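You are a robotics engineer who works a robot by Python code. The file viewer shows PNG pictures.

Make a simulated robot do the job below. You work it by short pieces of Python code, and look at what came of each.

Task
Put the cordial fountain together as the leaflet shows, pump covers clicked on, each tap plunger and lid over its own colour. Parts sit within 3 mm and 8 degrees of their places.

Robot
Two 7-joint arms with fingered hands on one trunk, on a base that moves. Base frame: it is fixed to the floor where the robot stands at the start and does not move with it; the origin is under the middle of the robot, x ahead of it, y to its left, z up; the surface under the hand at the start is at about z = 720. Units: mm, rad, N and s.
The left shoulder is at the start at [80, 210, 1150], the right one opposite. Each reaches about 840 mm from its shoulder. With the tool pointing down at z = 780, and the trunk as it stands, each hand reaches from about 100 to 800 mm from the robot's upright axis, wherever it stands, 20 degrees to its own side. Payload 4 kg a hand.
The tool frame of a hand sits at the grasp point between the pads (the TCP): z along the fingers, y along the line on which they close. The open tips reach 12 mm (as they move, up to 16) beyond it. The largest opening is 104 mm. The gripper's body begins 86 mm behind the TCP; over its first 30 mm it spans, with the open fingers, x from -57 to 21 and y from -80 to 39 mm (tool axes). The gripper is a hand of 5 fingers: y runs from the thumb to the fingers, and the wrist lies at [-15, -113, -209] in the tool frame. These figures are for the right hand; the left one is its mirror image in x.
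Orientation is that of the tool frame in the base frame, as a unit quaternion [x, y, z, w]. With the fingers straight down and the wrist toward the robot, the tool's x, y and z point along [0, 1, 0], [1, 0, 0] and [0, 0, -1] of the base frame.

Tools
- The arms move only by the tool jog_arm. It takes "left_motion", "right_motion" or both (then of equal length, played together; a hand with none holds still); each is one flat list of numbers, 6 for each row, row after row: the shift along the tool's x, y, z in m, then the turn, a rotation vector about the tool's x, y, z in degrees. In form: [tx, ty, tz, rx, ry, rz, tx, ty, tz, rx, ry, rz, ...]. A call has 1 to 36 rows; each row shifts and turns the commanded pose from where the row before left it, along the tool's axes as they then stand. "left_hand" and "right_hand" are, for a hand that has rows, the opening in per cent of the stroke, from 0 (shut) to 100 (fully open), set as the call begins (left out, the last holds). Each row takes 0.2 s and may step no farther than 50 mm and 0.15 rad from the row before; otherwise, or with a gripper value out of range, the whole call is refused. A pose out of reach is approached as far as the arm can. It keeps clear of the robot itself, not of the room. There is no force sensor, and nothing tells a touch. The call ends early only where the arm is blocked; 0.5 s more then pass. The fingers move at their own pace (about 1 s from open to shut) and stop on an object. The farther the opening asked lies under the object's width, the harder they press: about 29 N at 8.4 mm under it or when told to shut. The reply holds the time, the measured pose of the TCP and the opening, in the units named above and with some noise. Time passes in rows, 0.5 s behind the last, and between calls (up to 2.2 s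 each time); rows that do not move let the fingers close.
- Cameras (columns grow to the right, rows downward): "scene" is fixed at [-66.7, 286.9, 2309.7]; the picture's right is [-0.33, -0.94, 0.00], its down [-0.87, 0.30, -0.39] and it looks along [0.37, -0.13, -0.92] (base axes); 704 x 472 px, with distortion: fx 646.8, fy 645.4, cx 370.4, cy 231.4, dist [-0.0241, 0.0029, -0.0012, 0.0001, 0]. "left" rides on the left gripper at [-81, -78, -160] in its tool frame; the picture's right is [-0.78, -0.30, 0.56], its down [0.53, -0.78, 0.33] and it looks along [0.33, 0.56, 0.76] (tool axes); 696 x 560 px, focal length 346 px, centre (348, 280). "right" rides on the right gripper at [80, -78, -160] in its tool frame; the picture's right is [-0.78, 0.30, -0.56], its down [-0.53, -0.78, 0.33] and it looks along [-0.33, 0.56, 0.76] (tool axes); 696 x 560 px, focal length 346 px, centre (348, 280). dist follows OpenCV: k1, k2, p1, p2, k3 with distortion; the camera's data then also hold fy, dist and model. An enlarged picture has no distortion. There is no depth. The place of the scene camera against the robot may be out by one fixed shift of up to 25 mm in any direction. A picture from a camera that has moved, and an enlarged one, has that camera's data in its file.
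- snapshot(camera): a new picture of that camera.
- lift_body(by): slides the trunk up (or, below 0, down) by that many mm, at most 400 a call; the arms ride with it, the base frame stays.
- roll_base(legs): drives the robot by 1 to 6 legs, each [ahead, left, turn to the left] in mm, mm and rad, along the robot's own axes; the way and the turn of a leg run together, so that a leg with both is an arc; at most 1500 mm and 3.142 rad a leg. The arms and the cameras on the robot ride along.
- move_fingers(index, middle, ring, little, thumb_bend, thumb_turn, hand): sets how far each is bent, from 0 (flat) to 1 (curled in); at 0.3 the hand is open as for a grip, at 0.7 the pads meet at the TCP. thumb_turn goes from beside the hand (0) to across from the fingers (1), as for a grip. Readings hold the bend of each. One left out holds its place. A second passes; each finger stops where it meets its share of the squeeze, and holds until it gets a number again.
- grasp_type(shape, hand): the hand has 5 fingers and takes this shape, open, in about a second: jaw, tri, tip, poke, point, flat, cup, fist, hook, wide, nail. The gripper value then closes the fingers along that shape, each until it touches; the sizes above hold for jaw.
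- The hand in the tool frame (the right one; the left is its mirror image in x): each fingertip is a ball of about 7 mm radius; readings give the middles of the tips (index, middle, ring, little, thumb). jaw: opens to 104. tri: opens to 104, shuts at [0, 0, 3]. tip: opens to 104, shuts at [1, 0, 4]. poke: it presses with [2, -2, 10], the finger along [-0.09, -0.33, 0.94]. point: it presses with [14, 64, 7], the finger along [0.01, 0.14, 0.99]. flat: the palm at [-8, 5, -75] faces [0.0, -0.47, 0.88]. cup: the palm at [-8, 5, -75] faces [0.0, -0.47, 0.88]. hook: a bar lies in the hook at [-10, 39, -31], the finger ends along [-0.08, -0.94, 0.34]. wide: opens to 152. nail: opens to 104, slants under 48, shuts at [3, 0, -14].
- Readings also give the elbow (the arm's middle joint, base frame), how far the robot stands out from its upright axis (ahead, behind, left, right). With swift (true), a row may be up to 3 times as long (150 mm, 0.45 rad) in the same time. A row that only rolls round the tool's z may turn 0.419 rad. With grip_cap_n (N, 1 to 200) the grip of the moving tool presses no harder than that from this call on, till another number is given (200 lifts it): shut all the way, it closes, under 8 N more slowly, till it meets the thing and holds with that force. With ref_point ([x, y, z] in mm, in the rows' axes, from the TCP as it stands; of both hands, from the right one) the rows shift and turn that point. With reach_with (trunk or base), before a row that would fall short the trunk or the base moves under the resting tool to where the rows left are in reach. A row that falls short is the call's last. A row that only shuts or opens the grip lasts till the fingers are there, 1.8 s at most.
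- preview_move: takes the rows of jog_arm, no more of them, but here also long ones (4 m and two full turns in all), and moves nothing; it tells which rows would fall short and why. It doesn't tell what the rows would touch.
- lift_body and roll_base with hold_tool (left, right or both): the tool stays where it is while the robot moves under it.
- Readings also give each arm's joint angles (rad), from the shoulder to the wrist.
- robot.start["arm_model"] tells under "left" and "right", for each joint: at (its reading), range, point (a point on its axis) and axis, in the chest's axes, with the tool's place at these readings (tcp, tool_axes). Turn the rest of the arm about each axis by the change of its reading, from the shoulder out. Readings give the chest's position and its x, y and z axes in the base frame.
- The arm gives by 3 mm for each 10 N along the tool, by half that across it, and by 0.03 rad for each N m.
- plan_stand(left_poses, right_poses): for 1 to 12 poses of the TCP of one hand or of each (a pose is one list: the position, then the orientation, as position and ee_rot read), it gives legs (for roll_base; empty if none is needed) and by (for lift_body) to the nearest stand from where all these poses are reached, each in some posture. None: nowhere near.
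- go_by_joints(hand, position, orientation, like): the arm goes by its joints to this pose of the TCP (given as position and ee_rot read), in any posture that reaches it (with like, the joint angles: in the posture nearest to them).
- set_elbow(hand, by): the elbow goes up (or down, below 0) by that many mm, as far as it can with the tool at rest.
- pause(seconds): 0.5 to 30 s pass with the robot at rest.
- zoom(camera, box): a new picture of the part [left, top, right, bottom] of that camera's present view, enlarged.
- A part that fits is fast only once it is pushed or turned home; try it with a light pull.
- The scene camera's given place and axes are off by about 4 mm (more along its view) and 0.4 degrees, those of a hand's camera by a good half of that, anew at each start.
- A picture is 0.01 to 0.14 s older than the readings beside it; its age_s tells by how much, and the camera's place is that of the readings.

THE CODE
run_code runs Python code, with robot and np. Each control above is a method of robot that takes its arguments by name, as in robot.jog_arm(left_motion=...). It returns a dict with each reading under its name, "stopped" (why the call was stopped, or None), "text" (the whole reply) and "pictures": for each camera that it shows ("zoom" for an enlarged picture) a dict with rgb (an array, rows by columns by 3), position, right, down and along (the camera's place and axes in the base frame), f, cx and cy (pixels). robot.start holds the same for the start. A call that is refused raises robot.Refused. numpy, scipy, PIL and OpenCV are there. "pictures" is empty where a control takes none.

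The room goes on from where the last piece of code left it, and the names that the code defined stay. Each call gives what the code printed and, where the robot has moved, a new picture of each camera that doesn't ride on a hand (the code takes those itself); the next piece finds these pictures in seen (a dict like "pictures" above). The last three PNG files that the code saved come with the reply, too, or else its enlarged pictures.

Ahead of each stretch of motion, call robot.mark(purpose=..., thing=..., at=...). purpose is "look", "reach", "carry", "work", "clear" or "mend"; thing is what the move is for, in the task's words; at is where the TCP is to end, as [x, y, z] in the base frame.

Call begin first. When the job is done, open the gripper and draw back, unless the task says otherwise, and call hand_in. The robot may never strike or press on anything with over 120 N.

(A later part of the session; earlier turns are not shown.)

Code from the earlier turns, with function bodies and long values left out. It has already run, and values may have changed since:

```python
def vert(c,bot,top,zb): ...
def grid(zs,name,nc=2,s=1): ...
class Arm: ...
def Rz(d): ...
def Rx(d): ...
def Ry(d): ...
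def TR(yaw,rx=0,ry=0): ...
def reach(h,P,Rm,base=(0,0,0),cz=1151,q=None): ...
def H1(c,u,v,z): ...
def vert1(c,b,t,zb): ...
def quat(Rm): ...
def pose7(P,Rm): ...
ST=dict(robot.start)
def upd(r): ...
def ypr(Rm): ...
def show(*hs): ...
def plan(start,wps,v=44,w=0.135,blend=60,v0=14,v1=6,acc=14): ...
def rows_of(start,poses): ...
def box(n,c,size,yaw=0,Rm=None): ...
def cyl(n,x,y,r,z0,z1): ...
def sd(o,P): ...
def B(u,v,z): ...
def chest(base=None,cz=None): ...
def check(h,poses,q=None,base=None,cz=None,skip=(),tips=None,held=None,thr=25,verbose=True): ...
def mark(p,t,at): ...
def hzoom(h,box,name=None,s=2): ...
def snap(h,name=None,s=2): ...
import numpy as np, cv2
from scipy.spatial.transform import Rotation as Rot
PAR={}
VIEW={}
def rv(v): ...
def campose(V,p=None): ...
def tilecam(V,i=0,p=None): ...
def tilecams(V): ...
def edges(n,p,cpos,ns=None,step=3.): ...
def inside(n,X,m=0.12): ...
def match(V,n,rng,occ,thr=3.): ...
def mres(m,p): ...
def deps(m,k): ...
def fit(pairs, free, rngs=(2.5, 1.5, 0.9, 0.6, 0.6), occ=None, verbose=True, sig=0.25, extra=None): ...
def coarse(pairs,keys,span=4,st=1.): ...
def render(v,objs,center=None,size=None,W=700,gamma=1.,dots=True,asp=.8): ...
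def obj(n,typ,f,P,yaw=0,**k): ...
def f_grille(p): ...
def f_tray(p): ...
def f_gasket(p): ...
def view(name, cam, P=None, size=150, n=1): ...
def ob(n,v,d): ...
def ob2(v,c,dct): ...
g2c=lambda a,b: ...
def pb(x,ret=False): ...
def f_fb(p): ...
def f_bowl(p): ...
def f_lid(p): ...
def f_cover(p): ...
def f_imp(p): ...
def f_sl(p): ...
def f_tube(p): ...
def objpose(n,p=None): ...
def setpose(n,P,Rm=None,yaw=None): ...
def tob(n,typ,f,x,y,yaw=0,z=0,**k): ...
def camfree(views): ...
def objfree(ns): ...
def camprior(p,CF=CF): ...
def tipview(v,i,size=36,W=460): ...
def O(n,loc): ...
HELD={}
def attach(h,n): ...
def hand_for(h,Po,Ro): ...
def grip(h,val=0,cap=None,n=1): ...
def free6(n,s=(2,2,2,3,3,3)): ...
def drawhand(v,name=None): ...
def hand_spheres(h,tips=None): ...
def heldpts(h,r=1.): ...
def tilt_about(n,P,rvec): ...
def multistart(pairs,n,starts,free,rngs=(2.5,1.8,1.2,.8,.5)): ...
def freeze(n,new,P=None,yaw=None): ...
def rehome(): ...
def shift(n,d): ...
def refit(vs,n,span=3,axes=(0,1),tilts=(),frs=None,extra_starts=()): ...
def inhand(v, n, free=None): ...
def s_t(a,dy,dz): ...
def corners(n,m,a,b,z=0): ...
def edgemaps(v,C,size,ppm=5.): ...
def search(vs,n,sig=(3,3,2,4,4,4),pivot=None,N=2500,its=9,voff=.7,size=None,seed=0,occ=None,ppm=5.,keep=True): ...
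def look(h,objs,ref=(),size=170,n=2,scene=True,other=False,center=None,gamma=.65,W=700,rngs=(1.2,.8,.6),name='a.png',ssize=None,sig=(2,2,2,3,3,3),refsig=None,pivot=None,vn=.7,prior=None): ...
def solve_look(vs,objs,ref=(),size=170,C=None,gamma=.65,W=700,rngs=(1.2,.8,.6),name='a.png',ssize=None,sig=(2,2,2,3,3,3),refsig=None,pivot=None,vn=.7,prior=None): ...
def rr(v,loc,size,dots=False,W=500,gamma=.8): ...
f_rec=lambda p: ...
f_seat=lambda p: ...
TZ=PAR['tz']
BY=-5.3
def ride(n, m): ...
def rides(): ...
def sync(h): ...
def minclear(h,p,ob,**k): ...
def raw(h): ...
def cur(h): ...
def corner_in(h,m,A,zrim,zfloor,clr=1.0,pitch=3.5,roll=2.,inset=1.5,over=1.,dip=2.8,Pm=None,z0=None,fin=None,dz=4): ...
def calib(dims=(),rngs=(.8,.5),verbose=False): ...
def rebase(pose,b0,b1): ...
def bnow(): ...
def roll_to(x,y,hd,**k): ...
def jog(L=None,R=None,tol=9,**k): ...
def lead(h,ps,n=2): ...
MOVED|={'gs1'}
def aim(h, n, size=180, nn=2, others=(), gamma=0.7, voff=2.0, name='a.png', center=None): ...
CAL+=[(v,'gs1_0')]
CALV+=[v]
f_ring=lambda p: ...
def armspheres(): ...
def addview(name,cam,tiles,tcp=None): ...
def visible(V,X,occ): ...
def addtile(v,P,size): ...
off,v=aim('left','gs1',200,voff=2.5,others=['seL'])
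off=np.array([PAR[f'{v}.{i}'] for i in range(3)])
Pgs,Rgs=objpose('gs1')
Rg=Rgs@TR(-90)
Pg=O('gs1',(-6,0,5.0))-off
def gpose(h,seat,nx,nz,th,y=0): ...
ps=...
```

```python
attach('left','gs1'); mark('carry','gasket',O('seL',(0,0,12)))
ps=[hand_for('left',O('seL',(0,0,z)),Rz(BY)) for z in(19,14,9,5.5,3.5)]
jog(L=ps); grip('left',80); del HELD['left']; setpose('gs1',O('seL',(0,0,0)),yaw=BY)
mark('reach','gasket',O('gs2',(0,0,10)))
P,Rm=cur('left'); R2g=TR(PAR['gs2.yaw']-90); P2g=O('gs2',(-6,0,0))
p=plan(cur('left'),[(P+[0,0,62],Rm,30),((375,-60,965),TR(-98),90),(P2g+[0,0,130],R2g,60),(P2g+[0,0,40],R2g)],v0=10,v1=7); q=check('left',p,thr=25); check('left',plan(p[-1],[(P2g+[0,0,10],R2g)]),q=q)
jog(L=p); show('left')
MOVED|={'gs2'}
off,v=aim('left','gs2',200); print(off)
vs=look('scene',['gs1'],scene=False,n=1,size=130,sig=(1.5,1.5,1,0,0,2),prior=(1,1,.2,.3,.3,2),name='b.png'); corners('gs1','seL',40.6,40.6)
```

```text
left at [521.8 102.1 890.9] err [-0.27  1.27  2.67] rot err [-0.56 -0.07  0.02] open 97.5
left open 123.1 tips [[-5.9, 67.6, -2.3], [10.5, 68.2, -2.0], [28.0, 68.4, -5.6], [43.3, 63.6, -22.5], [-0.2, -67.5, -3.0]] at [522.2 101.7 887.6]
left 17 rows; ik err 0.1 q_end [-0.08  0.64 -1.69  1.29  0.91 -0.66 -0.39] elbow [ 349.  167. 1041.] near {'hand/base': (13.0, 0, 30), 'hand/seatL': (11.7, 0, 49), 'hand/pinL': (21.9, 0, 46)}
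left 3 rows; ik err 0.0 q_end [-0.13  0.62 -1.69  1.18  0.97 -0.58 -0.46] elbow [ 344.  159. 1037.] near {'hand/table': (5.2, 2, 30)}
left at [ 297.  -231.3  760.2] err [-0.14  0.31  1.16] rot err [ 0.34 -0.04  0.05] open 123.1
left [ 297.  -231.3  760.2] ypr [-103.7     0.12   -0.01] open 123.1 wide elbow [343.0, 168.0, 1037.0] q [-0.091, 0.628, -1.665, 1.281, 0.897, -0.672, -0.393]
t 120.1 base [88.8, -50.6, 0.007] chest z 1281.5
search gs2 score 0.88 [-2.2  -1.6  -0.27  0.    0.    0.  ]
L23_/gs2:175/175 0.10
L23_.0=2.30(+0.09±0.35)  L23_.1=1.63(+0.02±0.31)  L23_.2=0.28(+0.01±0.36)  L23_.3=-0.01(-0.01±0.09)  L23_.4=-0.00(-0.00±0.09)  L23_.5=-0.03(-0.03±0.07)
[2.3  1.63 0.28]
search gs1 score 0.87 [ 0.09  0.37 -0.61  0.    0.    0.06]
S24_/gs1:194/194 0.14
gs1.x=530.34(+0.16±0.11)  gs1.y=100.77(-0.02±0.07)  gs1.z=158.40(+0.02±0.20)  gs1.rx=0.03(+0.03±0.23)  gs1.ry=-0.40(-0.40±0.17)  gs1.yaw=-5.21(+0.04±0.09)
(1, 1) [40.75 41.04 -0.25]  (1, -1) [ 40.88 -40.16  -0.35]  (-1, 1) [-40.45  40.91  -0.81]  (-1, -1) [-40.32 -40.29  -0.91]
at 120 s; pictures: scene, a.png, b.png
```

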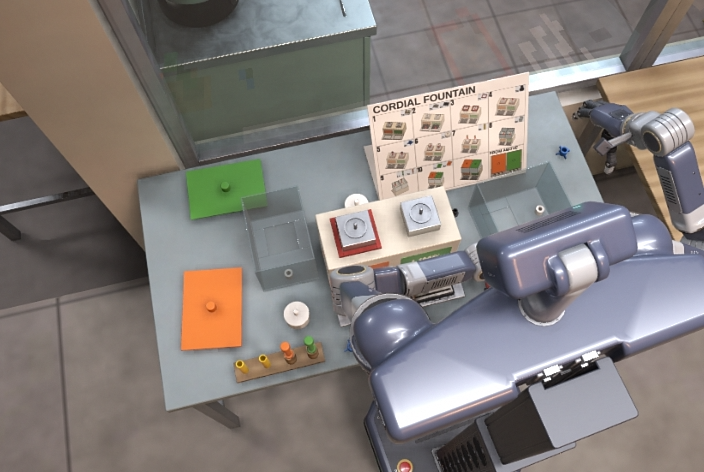

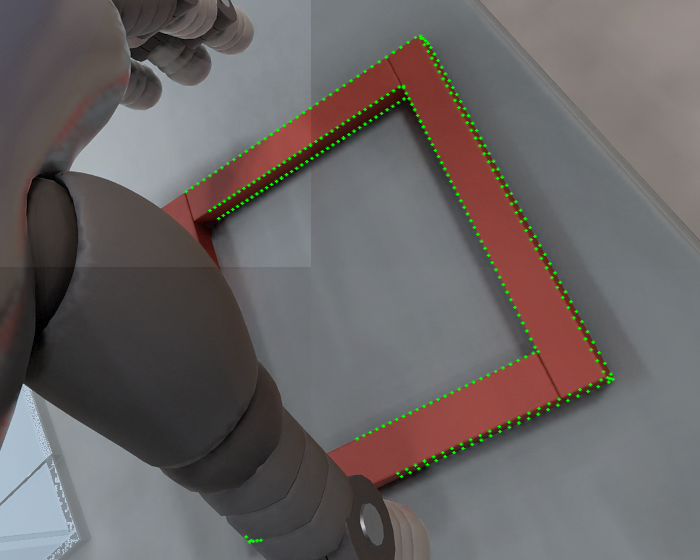

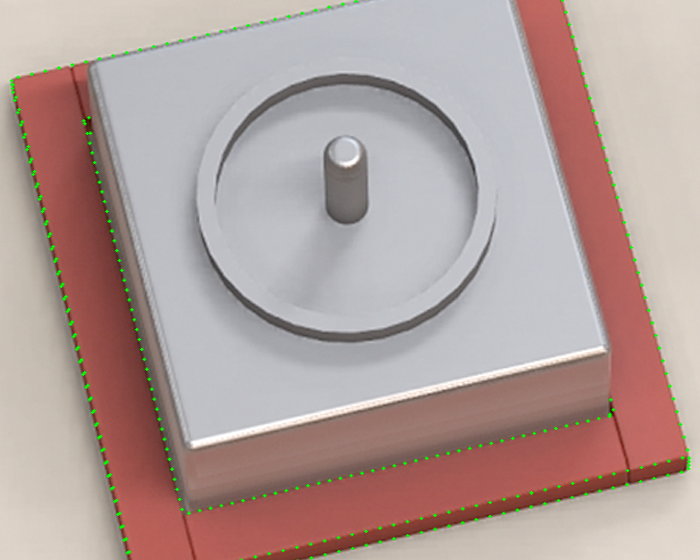

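```python
CAL+=[(v,'gs2_0')]; CALV+=[v]; VIEW[v]['occ']=['gs2_0']
R2g=TR(PAR['gs2.yaw']-90,-.8); Pg=O('gs2',(-6,0,9.0))-off
jog(L=plan(cur('left'),[(Pg+[0,0,14],R2g,8),(Pg,R2g)],v=14,v0=8,v1=3))
grip('left',60,cap=18)
vs=look('left',['gs2'],size=200,sig=(3,3,1.5,2,2,2),scene=False); attach('left','gs2'); print(HELD['left'][1])
```

```text
left at [ 295.6 -233.3  728. ] err [ 0.76 -0.06  0.24] rot err [ 0.9  -0.2   0.02] open 123.1
left open 95.9 tips [[-6.1, 54.4, 4.7], [10.8, 57.4, 2.5], [27.0, 54.1, -0.6], [42.4, 51.9, -15.4], [-0.1, -59.8, 1.7]] at [ 295.1 -234.8  729.8]
search gs2 score 0.85 [-2.72 -3.25 -0.39  0.27 -0.13  0.46]
L25_/gs2:162/164 0.12
gs2.x=300.25(+0.00±0.11)  gs2.y=-236.41(-0.13±0.17)  gs2.z=-0.75(-0.35±0.35)  gs2.rx=0.15(-0.11±0.28)  gs2.ry=0.09(+0.21±0.27)  gs2.yaw=-13.28(-0.03±0.10)
[ 5.4   0.21 11.5 ]
at 122 s; pictures: scene, a.png
```

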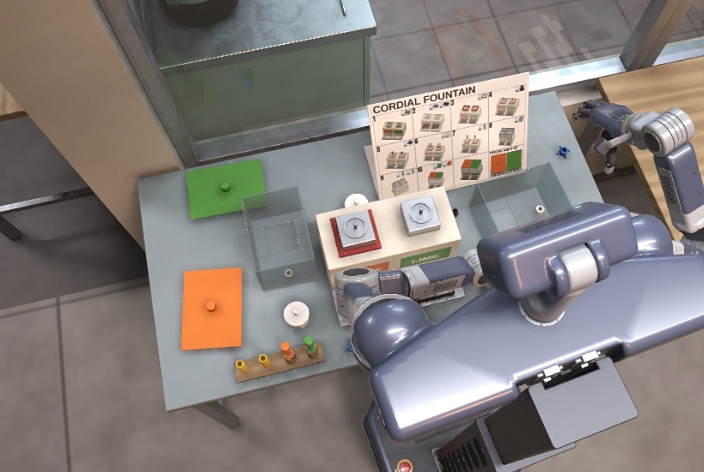

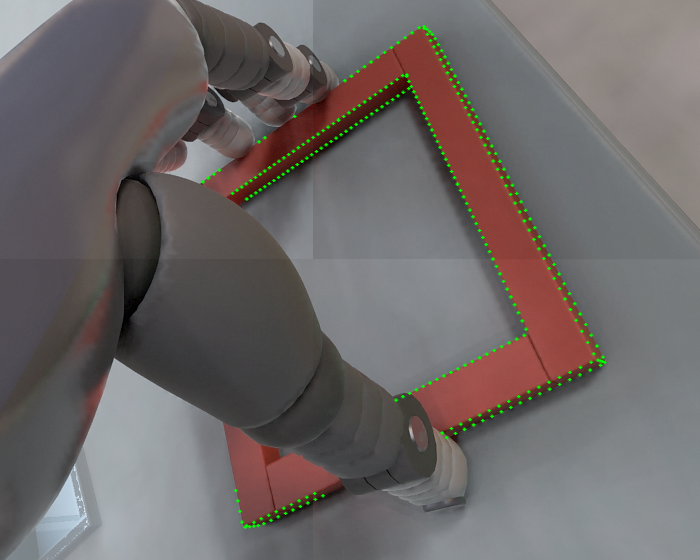

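```python
Ph,Rh=hand_for('left',O('seR',(0,0,35+12)),Rz(BY)); P,Rm=cur('left')
p=plan(cur('left'),[(P+[0,0,60],Rm,30),((335,-120,975),TR(-98),80),(Ph+[0,0,40],Rh,30),(Ph,Rh)],v=32,acc=8,v0=5,v1=4); check('left',p,held=heldpts('left'),thr=25)
mark('carry','gasket',O('seR',(0,0,12)))
jog(L=p); sync('left'); show('left')
vs=look('left',['gs2'],['rgR'],size=190,sig=(2,2,2,4,4,2),vn=1.8)
corners('gs2','seR',40.6,40.6)
```

```text
left 20 rows; ik err 0.0 q_end [ 0.53  1.   -1.46  1.51  1.46 -1.16 -0.83] elbow [ 370.  306. 1115.] near {'hand/table': (4.6, 0, 23), 'held/table': (3.5, 0, 37), 'hand/seatR': (17.2, 19, 23), 'held/seatR': (11.8, 19, 117)}
left at [510.3 -57.5 932.5] err [ 0.17  0.23 -4.01] rot err [ 0.08 -0.33 -0.01] open 94.9
left [510.3 -57.5 932.5] ypr [-95.72  -0.74   0.17] open 94.9 wide elbow [372.2, 309.3, 1112.3] q [0.536, 0.986, -1.468, 1.522, 1.443, -1.152, -0.831]
t 127.5 base [88.8, -50.6, 0.007] chest z 1279.7
search rgR score 0.71 [ 0.    0.    0.    0.    0.    0.    0.25  0.99 -0.55]
search gs2 score 0.88 [ 0.47  2.55 -1.56 -0.08  5.96 -0.04  0.03  0.11  0.27]
L26_/gs2:162/162 0.09  L26_/rgR:131/142 0.16  S26_/gs2:111/113 0.08  S26_/rgR:131/145 0.16
gs2.x=516.14(-0.00±0.18)  gs2.y=-55.97(-0.11±0.17)  gs2.z=200.08(-0.35±0.41)  gs2.rx=-0.18(-0.12±0.21)  gs2.ry=6.06(+0.22±0.23)  gs2.yaw=-5.40(-0.06±0.11)  L26_.0=0.53(+0.24±0.38)  L26_.1=1.00(-0.09±0.37)  L26_.2=-0.53(-0.25±0.47)  L26_.3=0.01(+0.01±0.11)  L26_.4=0.04(+0.04±0.11)  L26_.5=-0.05(-0.05±0.09)
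(1, 1) [40.83 43.21 36.31]  (1, -1) [ 40.74 -37.98  37.37]  (-1, 1) [-39.92  43.41  44.82]  (-1, -1) [-40.01 -37.78  45.88]
at 127 s; pictures: scene, a.png
```

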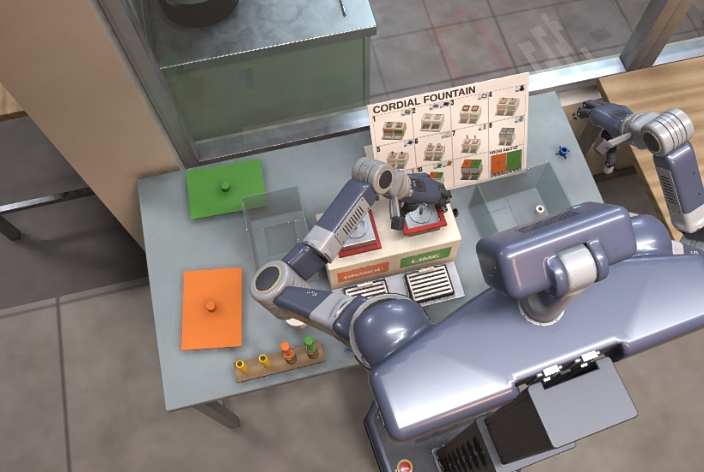

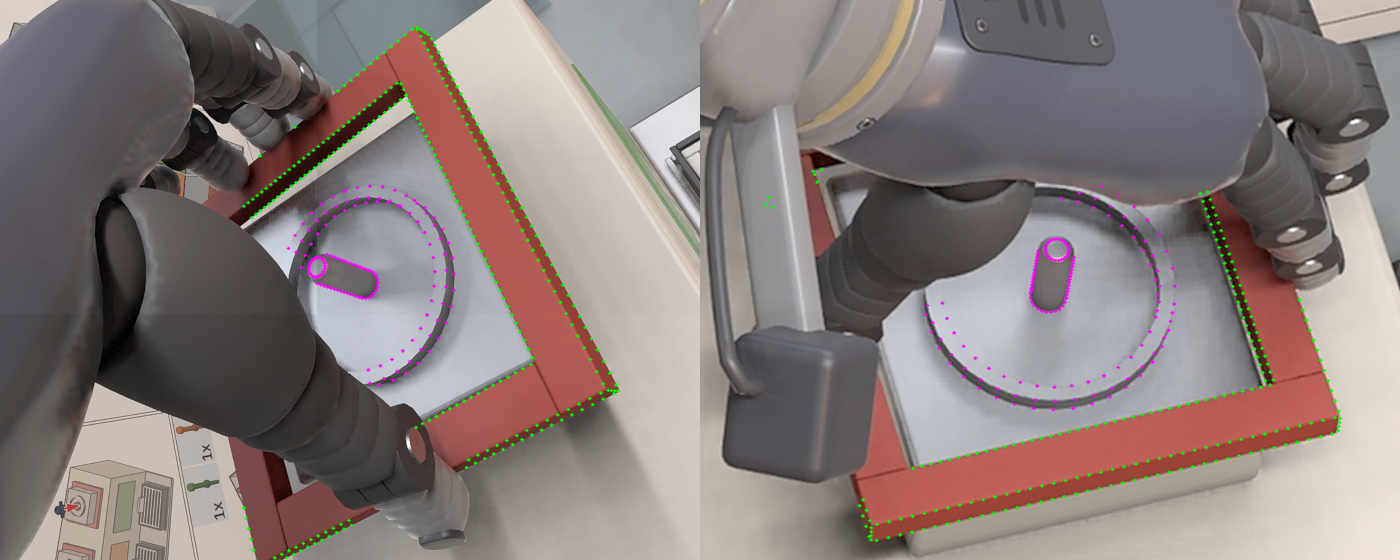

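```python
attach('left','gs2'); print(HELD['left'][1])
ps=lead('left',corner_in('left','seR',(40.65,40.65,0),35,25,clr=-1.0,over=0.,pitch=4.5,roll=3.5,inset=-2.2,dip=3.2,z0=37,fin=-.6,dz=3.5),1)
jog(L=ps); sync('left')
vs=look('left',['gs2'],['rgR'],size=190,sig=(2,2,3,4,5,2),vn=1.5)
corners('gs2','seR',40.6,40.6)
```

```text
[ 5.62 -2.28 13.37]
left at [507.4 -60.8 917.3] err [-0.21 -0.04  1.59] rot err [-0.19  0.22  0.02] open 97.3
search rgR score 0.68 [ 0.    0.    0.    0.    0.    0.    1.31  2.17 -0.15]
search gs2 score 0.90 [ 0.79  0.22 -1.72  0.28  0.35 -0.19  0.25 -0.02 -0.  ]
L27_/gs2:133/134 0.08  L27_/rgR:85/94 0.14  S27_/gs2:73/74 0.10  S27_/rgR:44/52 0.15
gs2.x=515.43(+0.04±0.24)  gs2.y=-59.16(-0.15±0.23)  gs2.z=183.91(+0.07±0.49)  gs2.rx=0.08(-0.13±0.29)  gs2.ry=0.14(-0.28±0.29)  gs2.yaw=-5.55(-0.06±0.13)  L27_.0=1.51(-0.04±0.39)  L27_.1=2.07(-0.08±0.39)  L27_.2=-0.24(-0.09±0.49)  L27_.3=0.00(+0.00±0.11)  L27_.4=0.00(+0.00±0.11)  L27_.5=-0.00(-0.00±0.10)
(1, 1) [40.78 39.89 24.87]  (1, -1) [ 40.43 -41.31  24.77]  (-1, 1) [-40.42  40.24  25.08]  (-1, -1) [-40.77 -40.96  24.98]
at 130 s; pictures: scene, a.png
```

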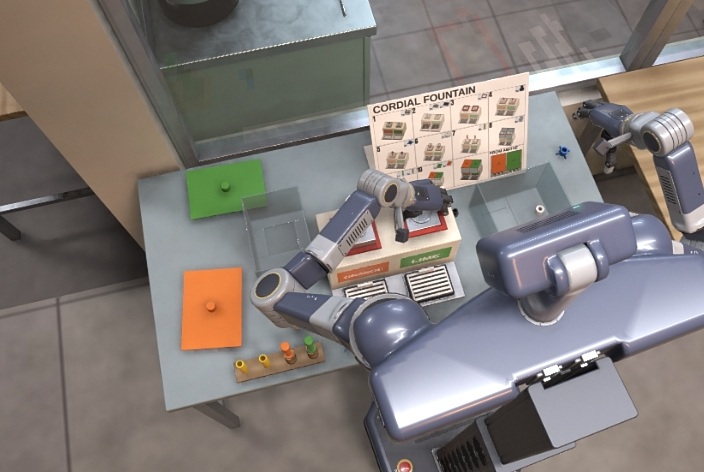

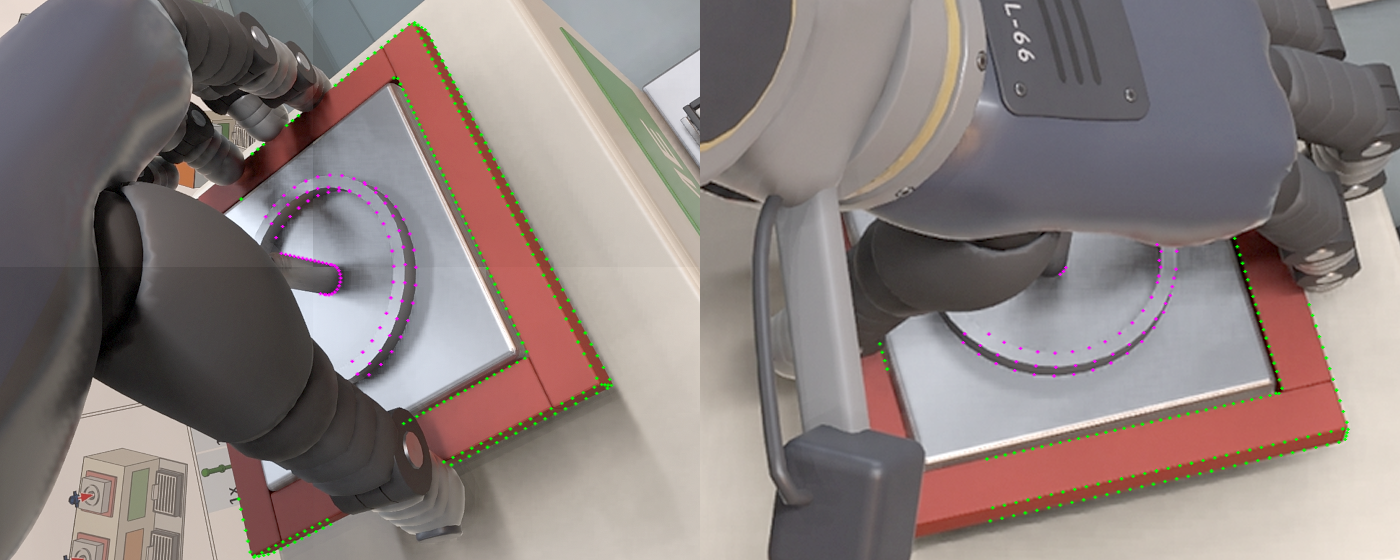

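```python
attach('left','gs2')
ps=[hand_for('left',O('seR',(0,0,z)),Rz(BY)) for z in(21,16,11,6.5,3.5,2)]
jog(L=ps); mark('clear','gasket',(400,260,950)); grip('left',80); del HELD['left']; setpose('gs2',O('seR',(0,0,0)),yaw=BY)
upd(robot.grasp_type(shape='jaw',hand='right'))
P,Rm=cur('left')
pl=plan(cur('left'),[(P+[0,0,80],Rm,35),((450,110,1000),TR(-80),70),((405,265,955),TR(-60))],v0=10,v1=8); check('left',pl,thr=25)
Rb_=TR(PAR['bw2.yaw']); Pb=O('bw2',(100.35,0,148.6)); print(Pb)
pr=plan(cur('right'),[(Pb+[0,-10,120],Rb_,50),(Pb+[0,0,28],Rb_)],v0=10,v1=8); q=check('right',pr,thr=25)
tipsJ=[[6,27,4],[-11,27,4],[-27,28,0],[-42,28,-14],[0,-28,3]]
check('right',plan(pr[-1],[(Pb+[0,0,-58],Rb_)]),q=q,tips=tipsJ,thr=30,skip=['bowl2'])
jog(L=pl,R=pr,dry=True)
```

```text
left at [507.  -61.5 899.1] err [-0.42 -1.22  4.74] rot err [ 0.08  0.14 -0.25] open 92.7
left open 118.2 tips [[-6.6, 64.1, 1.2], [11.9, 67.8, -1.7], [27.9, 68.0, -4.8], [42.6, 65.2, -25.2], [0.0, -67.8, -4.2]] at [507.4 -60.3 893.6]
left 13 rows; ik err 0.0 q_end [ 1.83  1.3  -1.86  1.93  1.79 -1.04 -1.09] elbow [  71.  436. 1207.] near {'hand/base': (18.8, 0, 23), 'hand/seatR': (13.2, 0, 49), 'hand/pinR': (24.8, 0, 46)}
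[ 493.47 -232.33  867.64]
right 17 rows; ik err 0.1 q_end [ 1.17  0.74 -1.43  1.6   1.34 -1.47 -1.24] elbow [ 229. -450. 1056.] near {'hand/bowl2': (20.0, 16, 51)}
right 5 rows; ik err 0.1 q_end [ 1.18  0.63 -1.51  1.39  1.27 -1.33 -1.43] elbow [ 218. -428. 1036.] near {'hand/base': (23.0, 2, 40)}
every row is in reach
left fingertips at the last pose, as now bent (base frame): [[433.0, 205.0, 957.0], [449.0, 213.0, 957.0], [463.0, 221.0, 960.0], [475.0, 231.0, 980.0], [371.0, 325.0, 959.0]]
right fingertips at the last pose, as now bent (base frame): [[489.0, -174.0, 895.0], [506.0, -174.0, 894.0], [522.0, -173.0, 898.0], [537.0, -176.0, 917.0], [493.0, -292.0, 897.0]]
at 136 s; pictures: scene
```

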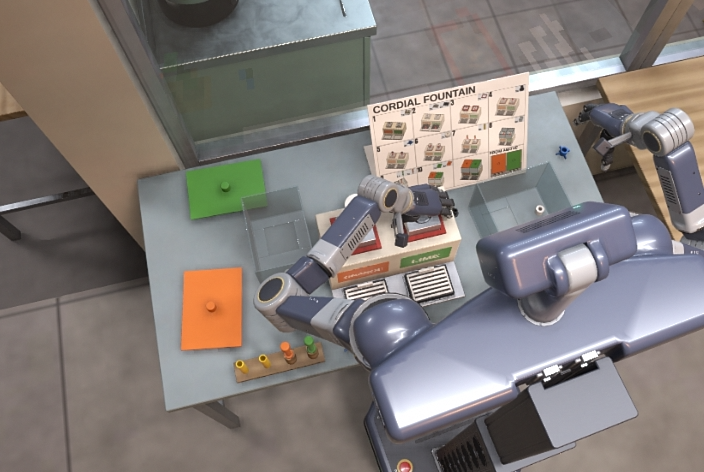

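```python
mark('reach','bowl',Pb-[0,0,58])
jog(L=pl,R=pr,rh=40); show()
vs=look('scene',['gs2'],scene=False,n=1,size=130,sig=(1.5,1.5,1,0,0,2),prior=(1,1,.2,.3,.3,2),name='b.png'); corners('gs2','seR',40.6,40.6)
off,v=aim('right','bw2',260,nn=3,voff=1.5,center=O('bw2',(70,0,100))); print(off)
```

```text
left at [404.5 267.4 955. ] err [-0.5  2.4  0. ] rot err [0.08 0.14 0.02] open 123.4
right at [ 495.2 -233.2  897.8] err [ 1.73 -0.87  2.16] rot err [-0.11  0.   -0.11] open 40.9
left [404.5 267.4 955. ] ypr [-59.99   0.05  -0.03] open 123.4 wide elbow [66.1, 425.2, 1181.5] q [1.861, 1.223, -1.808, 1.93, 1.723, -1.126, -1.079]
right [ 495.2 -233.2  897.8] ypr [89.16  0.04 -0.  ] open 40.9 jaw elbow [230.3, -452.2, 1053.6] q [1.176, 0.737, -1.421, 1.599, 1.34, -1.477, -1.239]
t 140.3 base [88.8, -50.6, 0.007] chest z 1280.3
search gs2 score 0.89 [ 0.15 -0.21 -0.7   0.    0.    0.13]
S28_/gs2:174/174 0.08
gs2.x=515.65(+0.03±0.13)  gs2.y=-58.85(-0.01±0.08)  gs2.z=158.29(+0.01±0.20)  gs2.rx=0.01(+0.01±0.20)  gs2.ry=-0.06(-0.06±0.23)  gs2.yaw=-5.17(+0.00±0.09)
(1, 1) [40.7  40.49 -0.64]  (1, -1) [ 40.89 -40.71  -0.67]  (-1, 1) [-40.5   40.3   -0.72]  (-1, -1) [-40.31 -40.9   -0.74]  
search bw2 score 0.32 [ 1.2  -0.07  0.03  0.    0.    0.  ]
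R29_/bw2:272/315 0.09
R29_.0=-1.32(-0.12±0.17)  R29_.1=-0.05(-0.12±0.28)  R29_.2=0.18(+0.21±0.18)  R29_.3=0.04(+0.04±0.05)  R29_.4=-0.01(-0.01±0.03)  R29_.5=-0.01(-0.01±0.05)
[-1.32 -0.05  0.18]
at 140 s; pictures: scene, b.png, a.png
```

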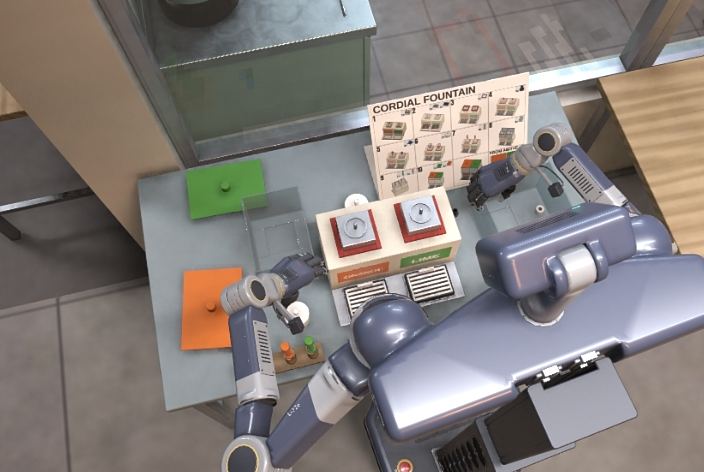

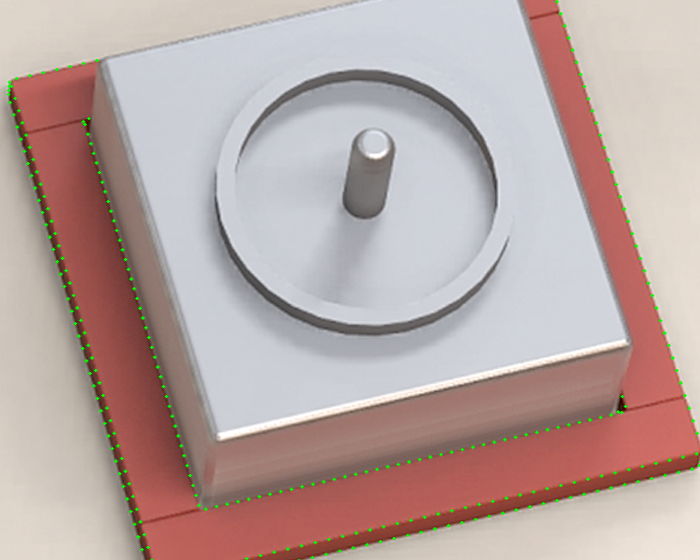

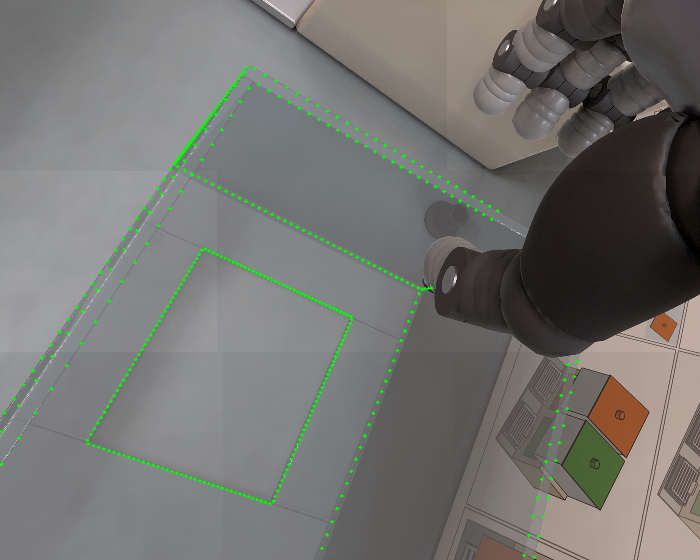

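```python
CAL+=[(v,'bw2_0')]; CALV+=[v]; VIEW[v]['occ']=['bw2_0']; MOVED|={'bw2'}
Pg=O('bw2',(100.35,0,148.6-56))-off
jog(R=plan(cur('right'),[(Pg,Rb_)],v=24,v0=10,v1=4))
grip('right',0,cap=200)
vs=look('right',['bw2'],size=280,n=3,sig=(2,2,1,1,1,3),center=O('bw2',(60,0,70)),pivot=Pg,ssize=260,name='b.png',gamma=.9)
attach('right','bw2'); print(HELD['right'][1])
mark('carry','bowl',Pg+[0,-75,0])
P,Rm=cur('right'); jog(R=[(P+[0,0,z],Rm) for z in(3,7,12,17,20)]); sync('right'); print(ST['right_fingertips'])
vs=look('right',['bw2'],size=280,n=3,sig=(1.5,1.5,2,4,2,2),center=O('bw2',(60,0,70)),pivot=cur('right')[0],ssize=260,gamma=.9)
for a in(1,-1):
    for b in(1,-1): print(O('bw2',(a*102,b*72.7,0))-[0,0,PAR['tz']],end=' ')
```

```text
right at [ 494.  -232.2  811. ] err [-0.79  0.08 -0.47] rot err [-0.04  0.   -0.04] open 40.9
right open 0.1 tips [[6.4, 3.9, 3.9], [-10.1, 5.3, 3.8], [-27.5, 4.3, -0.3], [-42.1, 3.5, -11.1], [0.0, -8.7, 2.7]] at [ 494.4 -232.4  811.3]
search bw2 score 0.49 [ 1.11 -2.93 -0.93 -0.13 -0.04 -0.59 -0.15  0.04  0.22]
R30_/bw2:237/275 0.12  S30_/bw2:17/21 0.20
bw2.x=492.17(-0.03±0.31)  bw2.y=-335.85(-0.08±0.34)  bw2.z=-0.99(-0.28±0.54)  bw2.rx=-0.10(+0.03±0.10)  bw2.ry=-0.02(+0.01±0.10)  bw2.yaw=88.70(+0.09±0.12)  R30_.0=-0.36(-0.21±0.49)  R30_.1=0.11(+0.07±0.40)  R30_.2=0.29(+0.08±0.55)  R30_.3=-0.08(-0.08±0.09)  R30_.4=0.02(+0.02±0.10)  R30_.5=-0.03(-0.03±0.10)
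[   0.71 -103.41   93.32]
right at [ 494.3 -231.8  831.3] err [-0.1  0.6  0. ] rot err [0. 0. 0.] open 0.1
[[6.4, 3.9, 3.9], [-10.2, 4.6, 3.5], [-27.8, 3.3, 0.3], [-43.3, 1.3, -12.9], [1.0, -8.9, 2.7]]
search bw2 score 0.44 [ 0.03  0.53  2.06  6.   -0.01 -3.21 -0.15 -0.22  0.31]
R31_/bw2:221/272 0.25  S31_/bw2:36/51 0.27
bw2.x=486.67(-0.04±0.32)  bw2.y=-324.31(-0.20±0.32)  bw2.z=10.85(+0.10±0.60)  bw2.rx=5.85(-0.06±0.09)  bw2.ry=-0.27(-0.04±0.10)  bw2.yaw=85.48(-0.02±0.11)  R31_.0=-0.16(-0.01±0.50)  R31_.1=0.04(+0.27±0.41)  R31_.2=0.11(-0.20±0.62)  R31_.3=0.00(+0.00±0.09)  R31_.4=0.01(+0.01±0.10)  R31_.5=0.03(+0.03±0.10)
[ 422.21 -217.44   21.49] [ 567.15 -228.88   21.02] [ 406.18 -419.75    0.68] [ 551.13 -431.18    0.21]
at 146 s; pictures: scene, b.png, a.png
```

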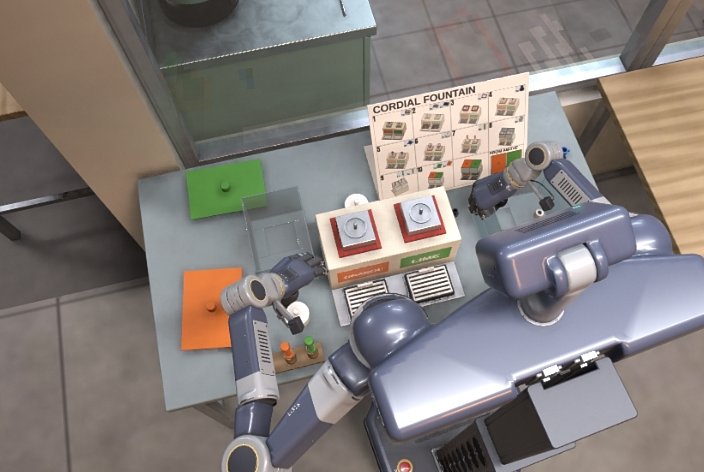

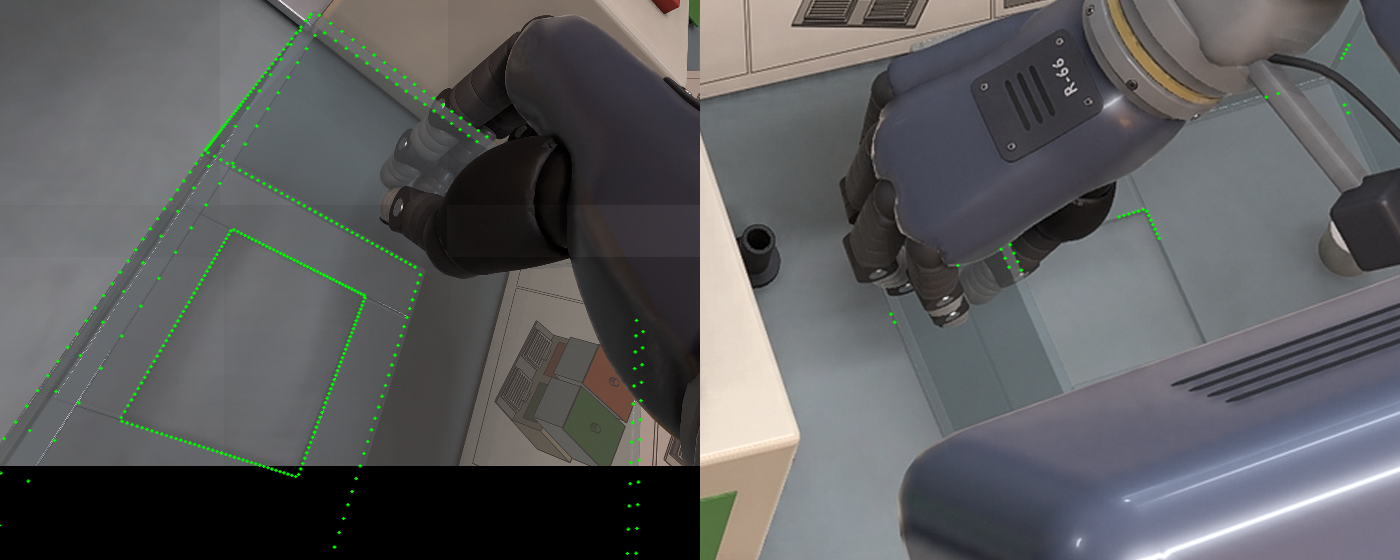

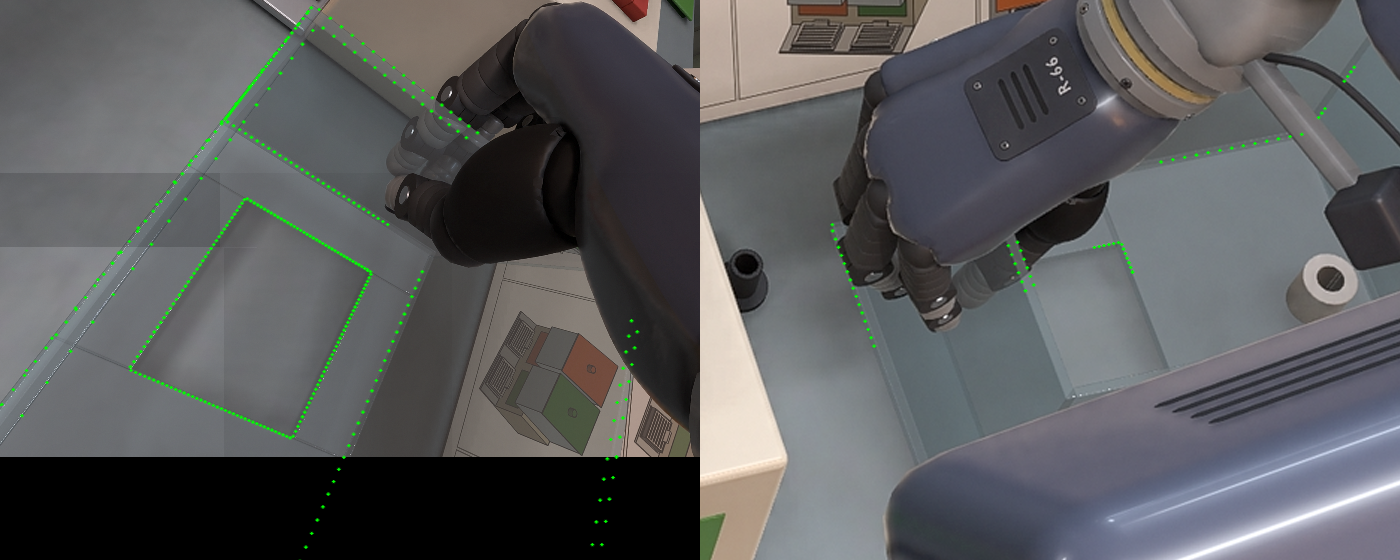

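```python
P,Rm=cur('right'); attach('right','bw2')
jog(R=[(P+[0,-dy,0],Rx(-a)@Rm) for a,dy in((2,0),(5,0),(8,2),(10,6),(11,10))]); sync('right'); print(ST['right_fingertips'])
tilt_about('bw2',cur('right')[0],(4,0,0))
vs=look('right',['bw2'],size=280,n=3,sig=(1.5,1.5,2,5,2,2),center=O('bw2',(60,0,70)),pivot=cur('right')[0],ssize=260,gamma=.9)
def bcorners(n):
    for a in(1,-1):
        for b in(1,-1): print(O(n,(a*102,b*72.7,0))-[0,0,PAR['tz']],end=' ')
    print()
bcorners('bw2'); attach('right','bw2'); print(HELD['right'][1],np.degrees(Rot.from_matrix(HELD['right'][2]@Rz(-PAR['bw2.yaw']*0)@TR(0)).as_rotvec()))
```

```text
right at [ 493.3 -241.6  828.9] err [-1.   0.2 -2.4] rot err [ 0.93 -0.1   0.14] open 0.1
[[6.0, 5.3, 5.2], [-12.2, 4.2, 3.1], [-26.5, 1.4, 0.4], [-42.2, 0.6, -12.0], [1.0, -8.9, 2.7]]
search bw2 score 0.45 [ 1.05 -0.97 -0.53  5.8  -0.72 -2.48  0.15  0.33  0.12]
R32_/bw2:212/251 0.16  S32_/bw2:19/39 0.22
bw2.x=483.25(-0.54±0.27)  bw2.y=-336.70(-0.47±0.38)  bw2.z=10.40(+1.16±0.60)  bw2.rx=4.69(-0.26±0.10)  bw2.ry=-1.12(+0.01±0.10)  bw2.yaw=83.01(-0.03±0.12)  R32_.0=0.18(+0.03±0.49)  R32_.1=0.80(+0.47±0.40)  R32_.2=-0.18(-0.31±0.61)  R32_.3=0.03(+0.03±0.09)  R32_.4=0.01(+0.01±0.09)  R32_.5=-0.02(-0.02±0.10)
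[ 423.42 -226.94   18.24] [ 567.73 -244.68   19.6 ] [ 398.78 -428.72    1.21] [ 543.08 -446.47    2.57] 
[  9.19 -75.11 115.37] [-15.43   0.02   6.28]
at 147 s; pictures: scene, a.png
```

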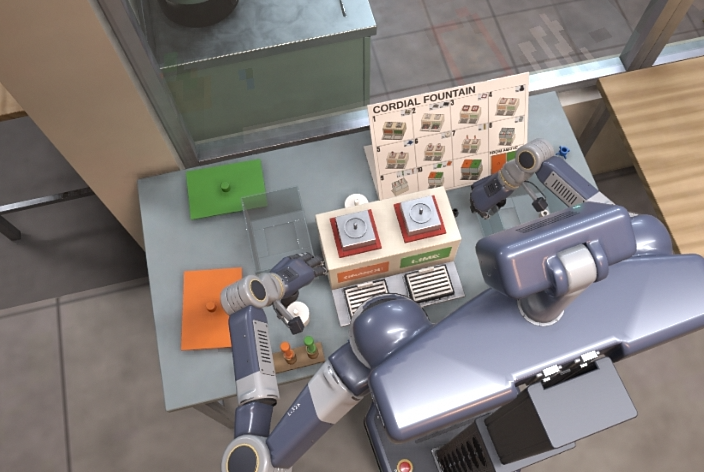

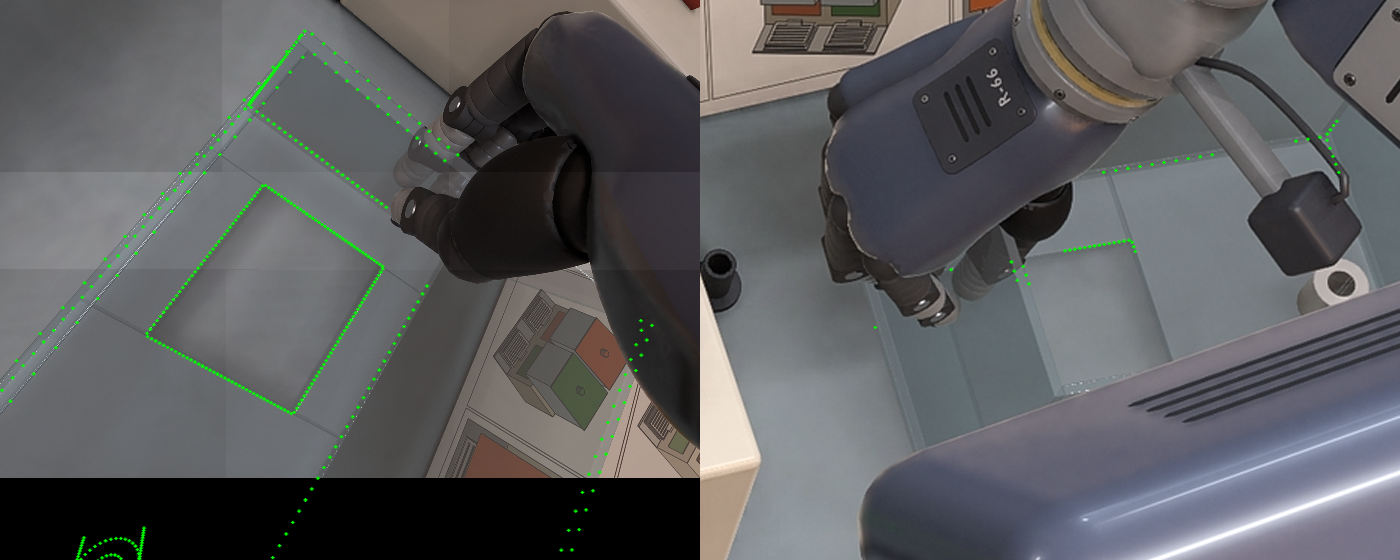

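```python
P,Rm=cur('right')
jog(R=[(P+[0,-dy,0],Rx(-a)@Rm) for a,dy in((2,2),(4,6),(5,14),(5,24),(5,32))]); sync('right'); print(ST['right_fingertips'])
vs=look('right',['bw2'],size=280,n=3,sig=(1.5,1.5,2,4,2,2),center=O('bw2',(60,0,70)),pivot=cur('right')[0],ssize=260,gamma=.9)
bcorners('bw2'); attach('right','bw2'); print(HELD['right'][1],np.degrees(Rot.from_matrix(HELD['right'][2]@TR(0)).as_rotvec()))
```

```text
right at [ 493.9 -274.   831.9] err [ 0.6 -0.4  3. ] rot err [-0.17 -0.14  0.1 ] open 0.1
[[7.2, 4.8, 5.1], [-12.2, 4.2, 3.1], [-26.5, 1.4, 0.4], [-42.2, 0.6, -12.0], [1.0, -8.9, 2.7]]
search bw2 score 0.49 [-0.33  0.45 -2.26 -0.28  0.04  0.14  0.26  0.14  0.04]
R33_/bw2:176/251 0.14  S33_/bw2:19/32 0.14
bw2.x=483.55(-0.31±0.28)  bw2.y=-377.78(-0.25±0.39)  bw2.z=20.81(+0.38±0.60)  bw2.rx=-0.75(-0.10±0.11)  bw2.ry=-1.27(-0.14±0.10)  bw2.yaw=82.88(-0.36±0.14)  R33_.0=0.19(-0.07±0.49)  R33_.1=0.25(+0.10±0.37)  R33_.2=-0.08(-0.13±0.61)  R33_.3=0.02(+0.02±0.10)  R33_.4=0.02(+0.02±0.09)  R33_.5=0.01(+0.01±0.11)
[ 424.08 -267.58   18.04] [ 568.32 -285.58   21.47] [ 398.77 -469.99   20.15] [ 543.02 -487.99   23.57] 
[  9.64 -75.01 116.76] [-15.06  -0.08   6.51]
at 149 s; pictures: scene, a.png
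```

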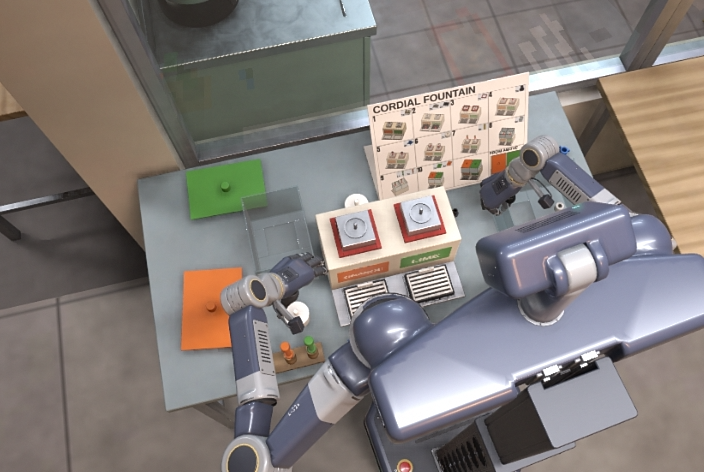

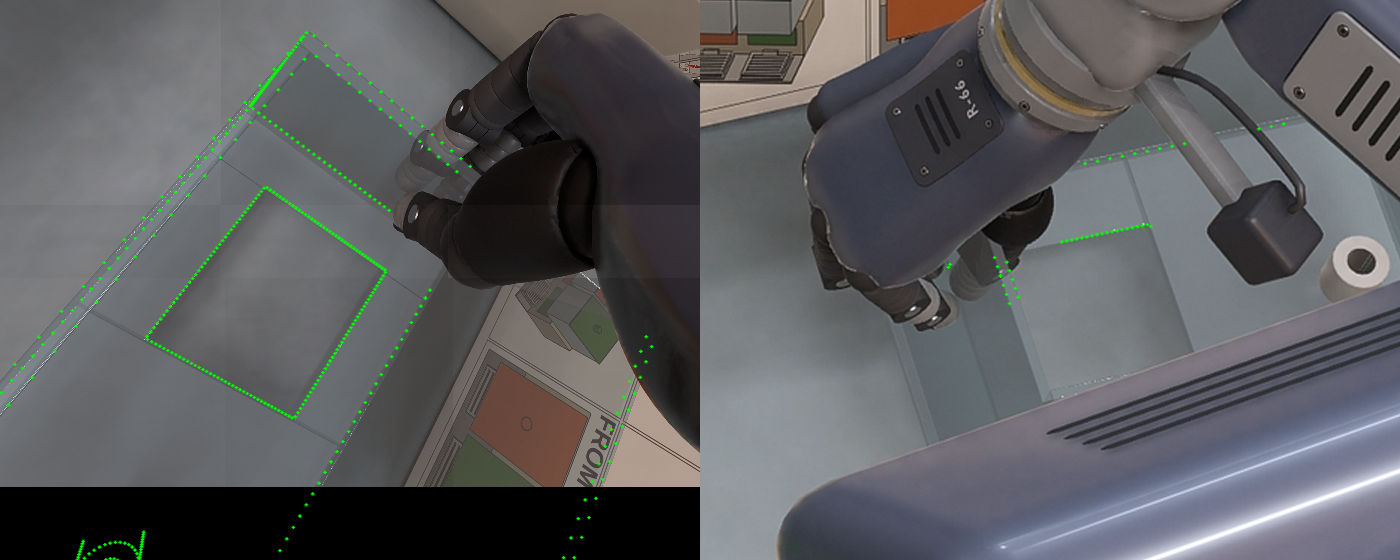

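```python
BOWLGRIP=HELD['right']
Ro=Rz(85); A=hand_for('right',(482,-414,PAR['tz']+14),Ro); Bp=hand_for('right',(482,-416,PAR['tz']-1.),Ro)
jog(R=plan(cur('right'),[(A[0],A[1],10),Bp],v=14,acc=6,v0=6,v1=2.5)); sync('right')
mark('clear','bowl',cur('right')[0]+[0,0,100])
grip('right',36); del HELD['right']; setpose('bw2',(482,-416,PAR['tz']),yaw=85)
box('bowl2',(482,-416,TZ+74.3),(204.4,145.5,148.6),85)
P,Rm=cur('right')
jog(R=plan(cur('right'),[(P+[0,0,75],Rm,25),(P+[10,25,125],TR(55))],v0=10,v1=12))
vs=look('right',['bw2'],size=300,n=2,sig=(2,2,0,0,0,2),center=O('bw2',(30,0,70)),ssize=280,gamma=.9,vn=1.2)
upd(robot.grasp_type(shape='tri',hand='right')); show('right')
```

```text
right at [ 491.2 -311.6  810.4] err [ 0.6   1.45 -0.8 ] rot err [-0.03 -0.02  0.19] open 0.1
right open 38.4 tips [[6.2, 27.0, 4.4], [-11.7, 25.0, 2.8], [-26.1, 26.2, 0.3], [-43.5, 28.0, -12.1], [-0.3, -26.6, 2.1]] at [ 491.4 -312.   810.7]
right at [ 500.7 -287.7  936.1] err [-0.7 -0.7  0.4] rot err [-0.03 -0.11  0.09] open 38.4
search bw2 score 0.49 [-0.51  1.13  0.    0.    0.    0.12 -0.47 -0.22 -0.59]
R34_/bw2:253/271 0.24  S34_/bw2:84/132 0.14
bw2.x=481.35(-0.13±0.15)  bw2.y=-414.85(+0.02±0.10)  bw2.yaw=85.17(+0.05±0.07)  R34_.0=-0.34(+0.13±0.32)  R34_.1=-0.08(+0.14±0.29)  R34_.2=-0.82(-0.23±0.25)  R34_.3=-0.02(-0.02±0.04)  R34_.4=0.04(+0.04±0.04)  R34_.5=-0.03(-0.03±0.08)
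right [ 500.6 -287.9  936.1] ypr [55.03 -0.01 -0.04] open 99.2 tri elbow [169.4, -437.2, 1037.1] q [1.463, 0.646, -1.389, 1.822, 1.138, -1.428, -0.798]
t 155.0 base [88.8, -50.6, 0.007] chest z 1280.7
at 155 s; pictures: scene, a.png
```

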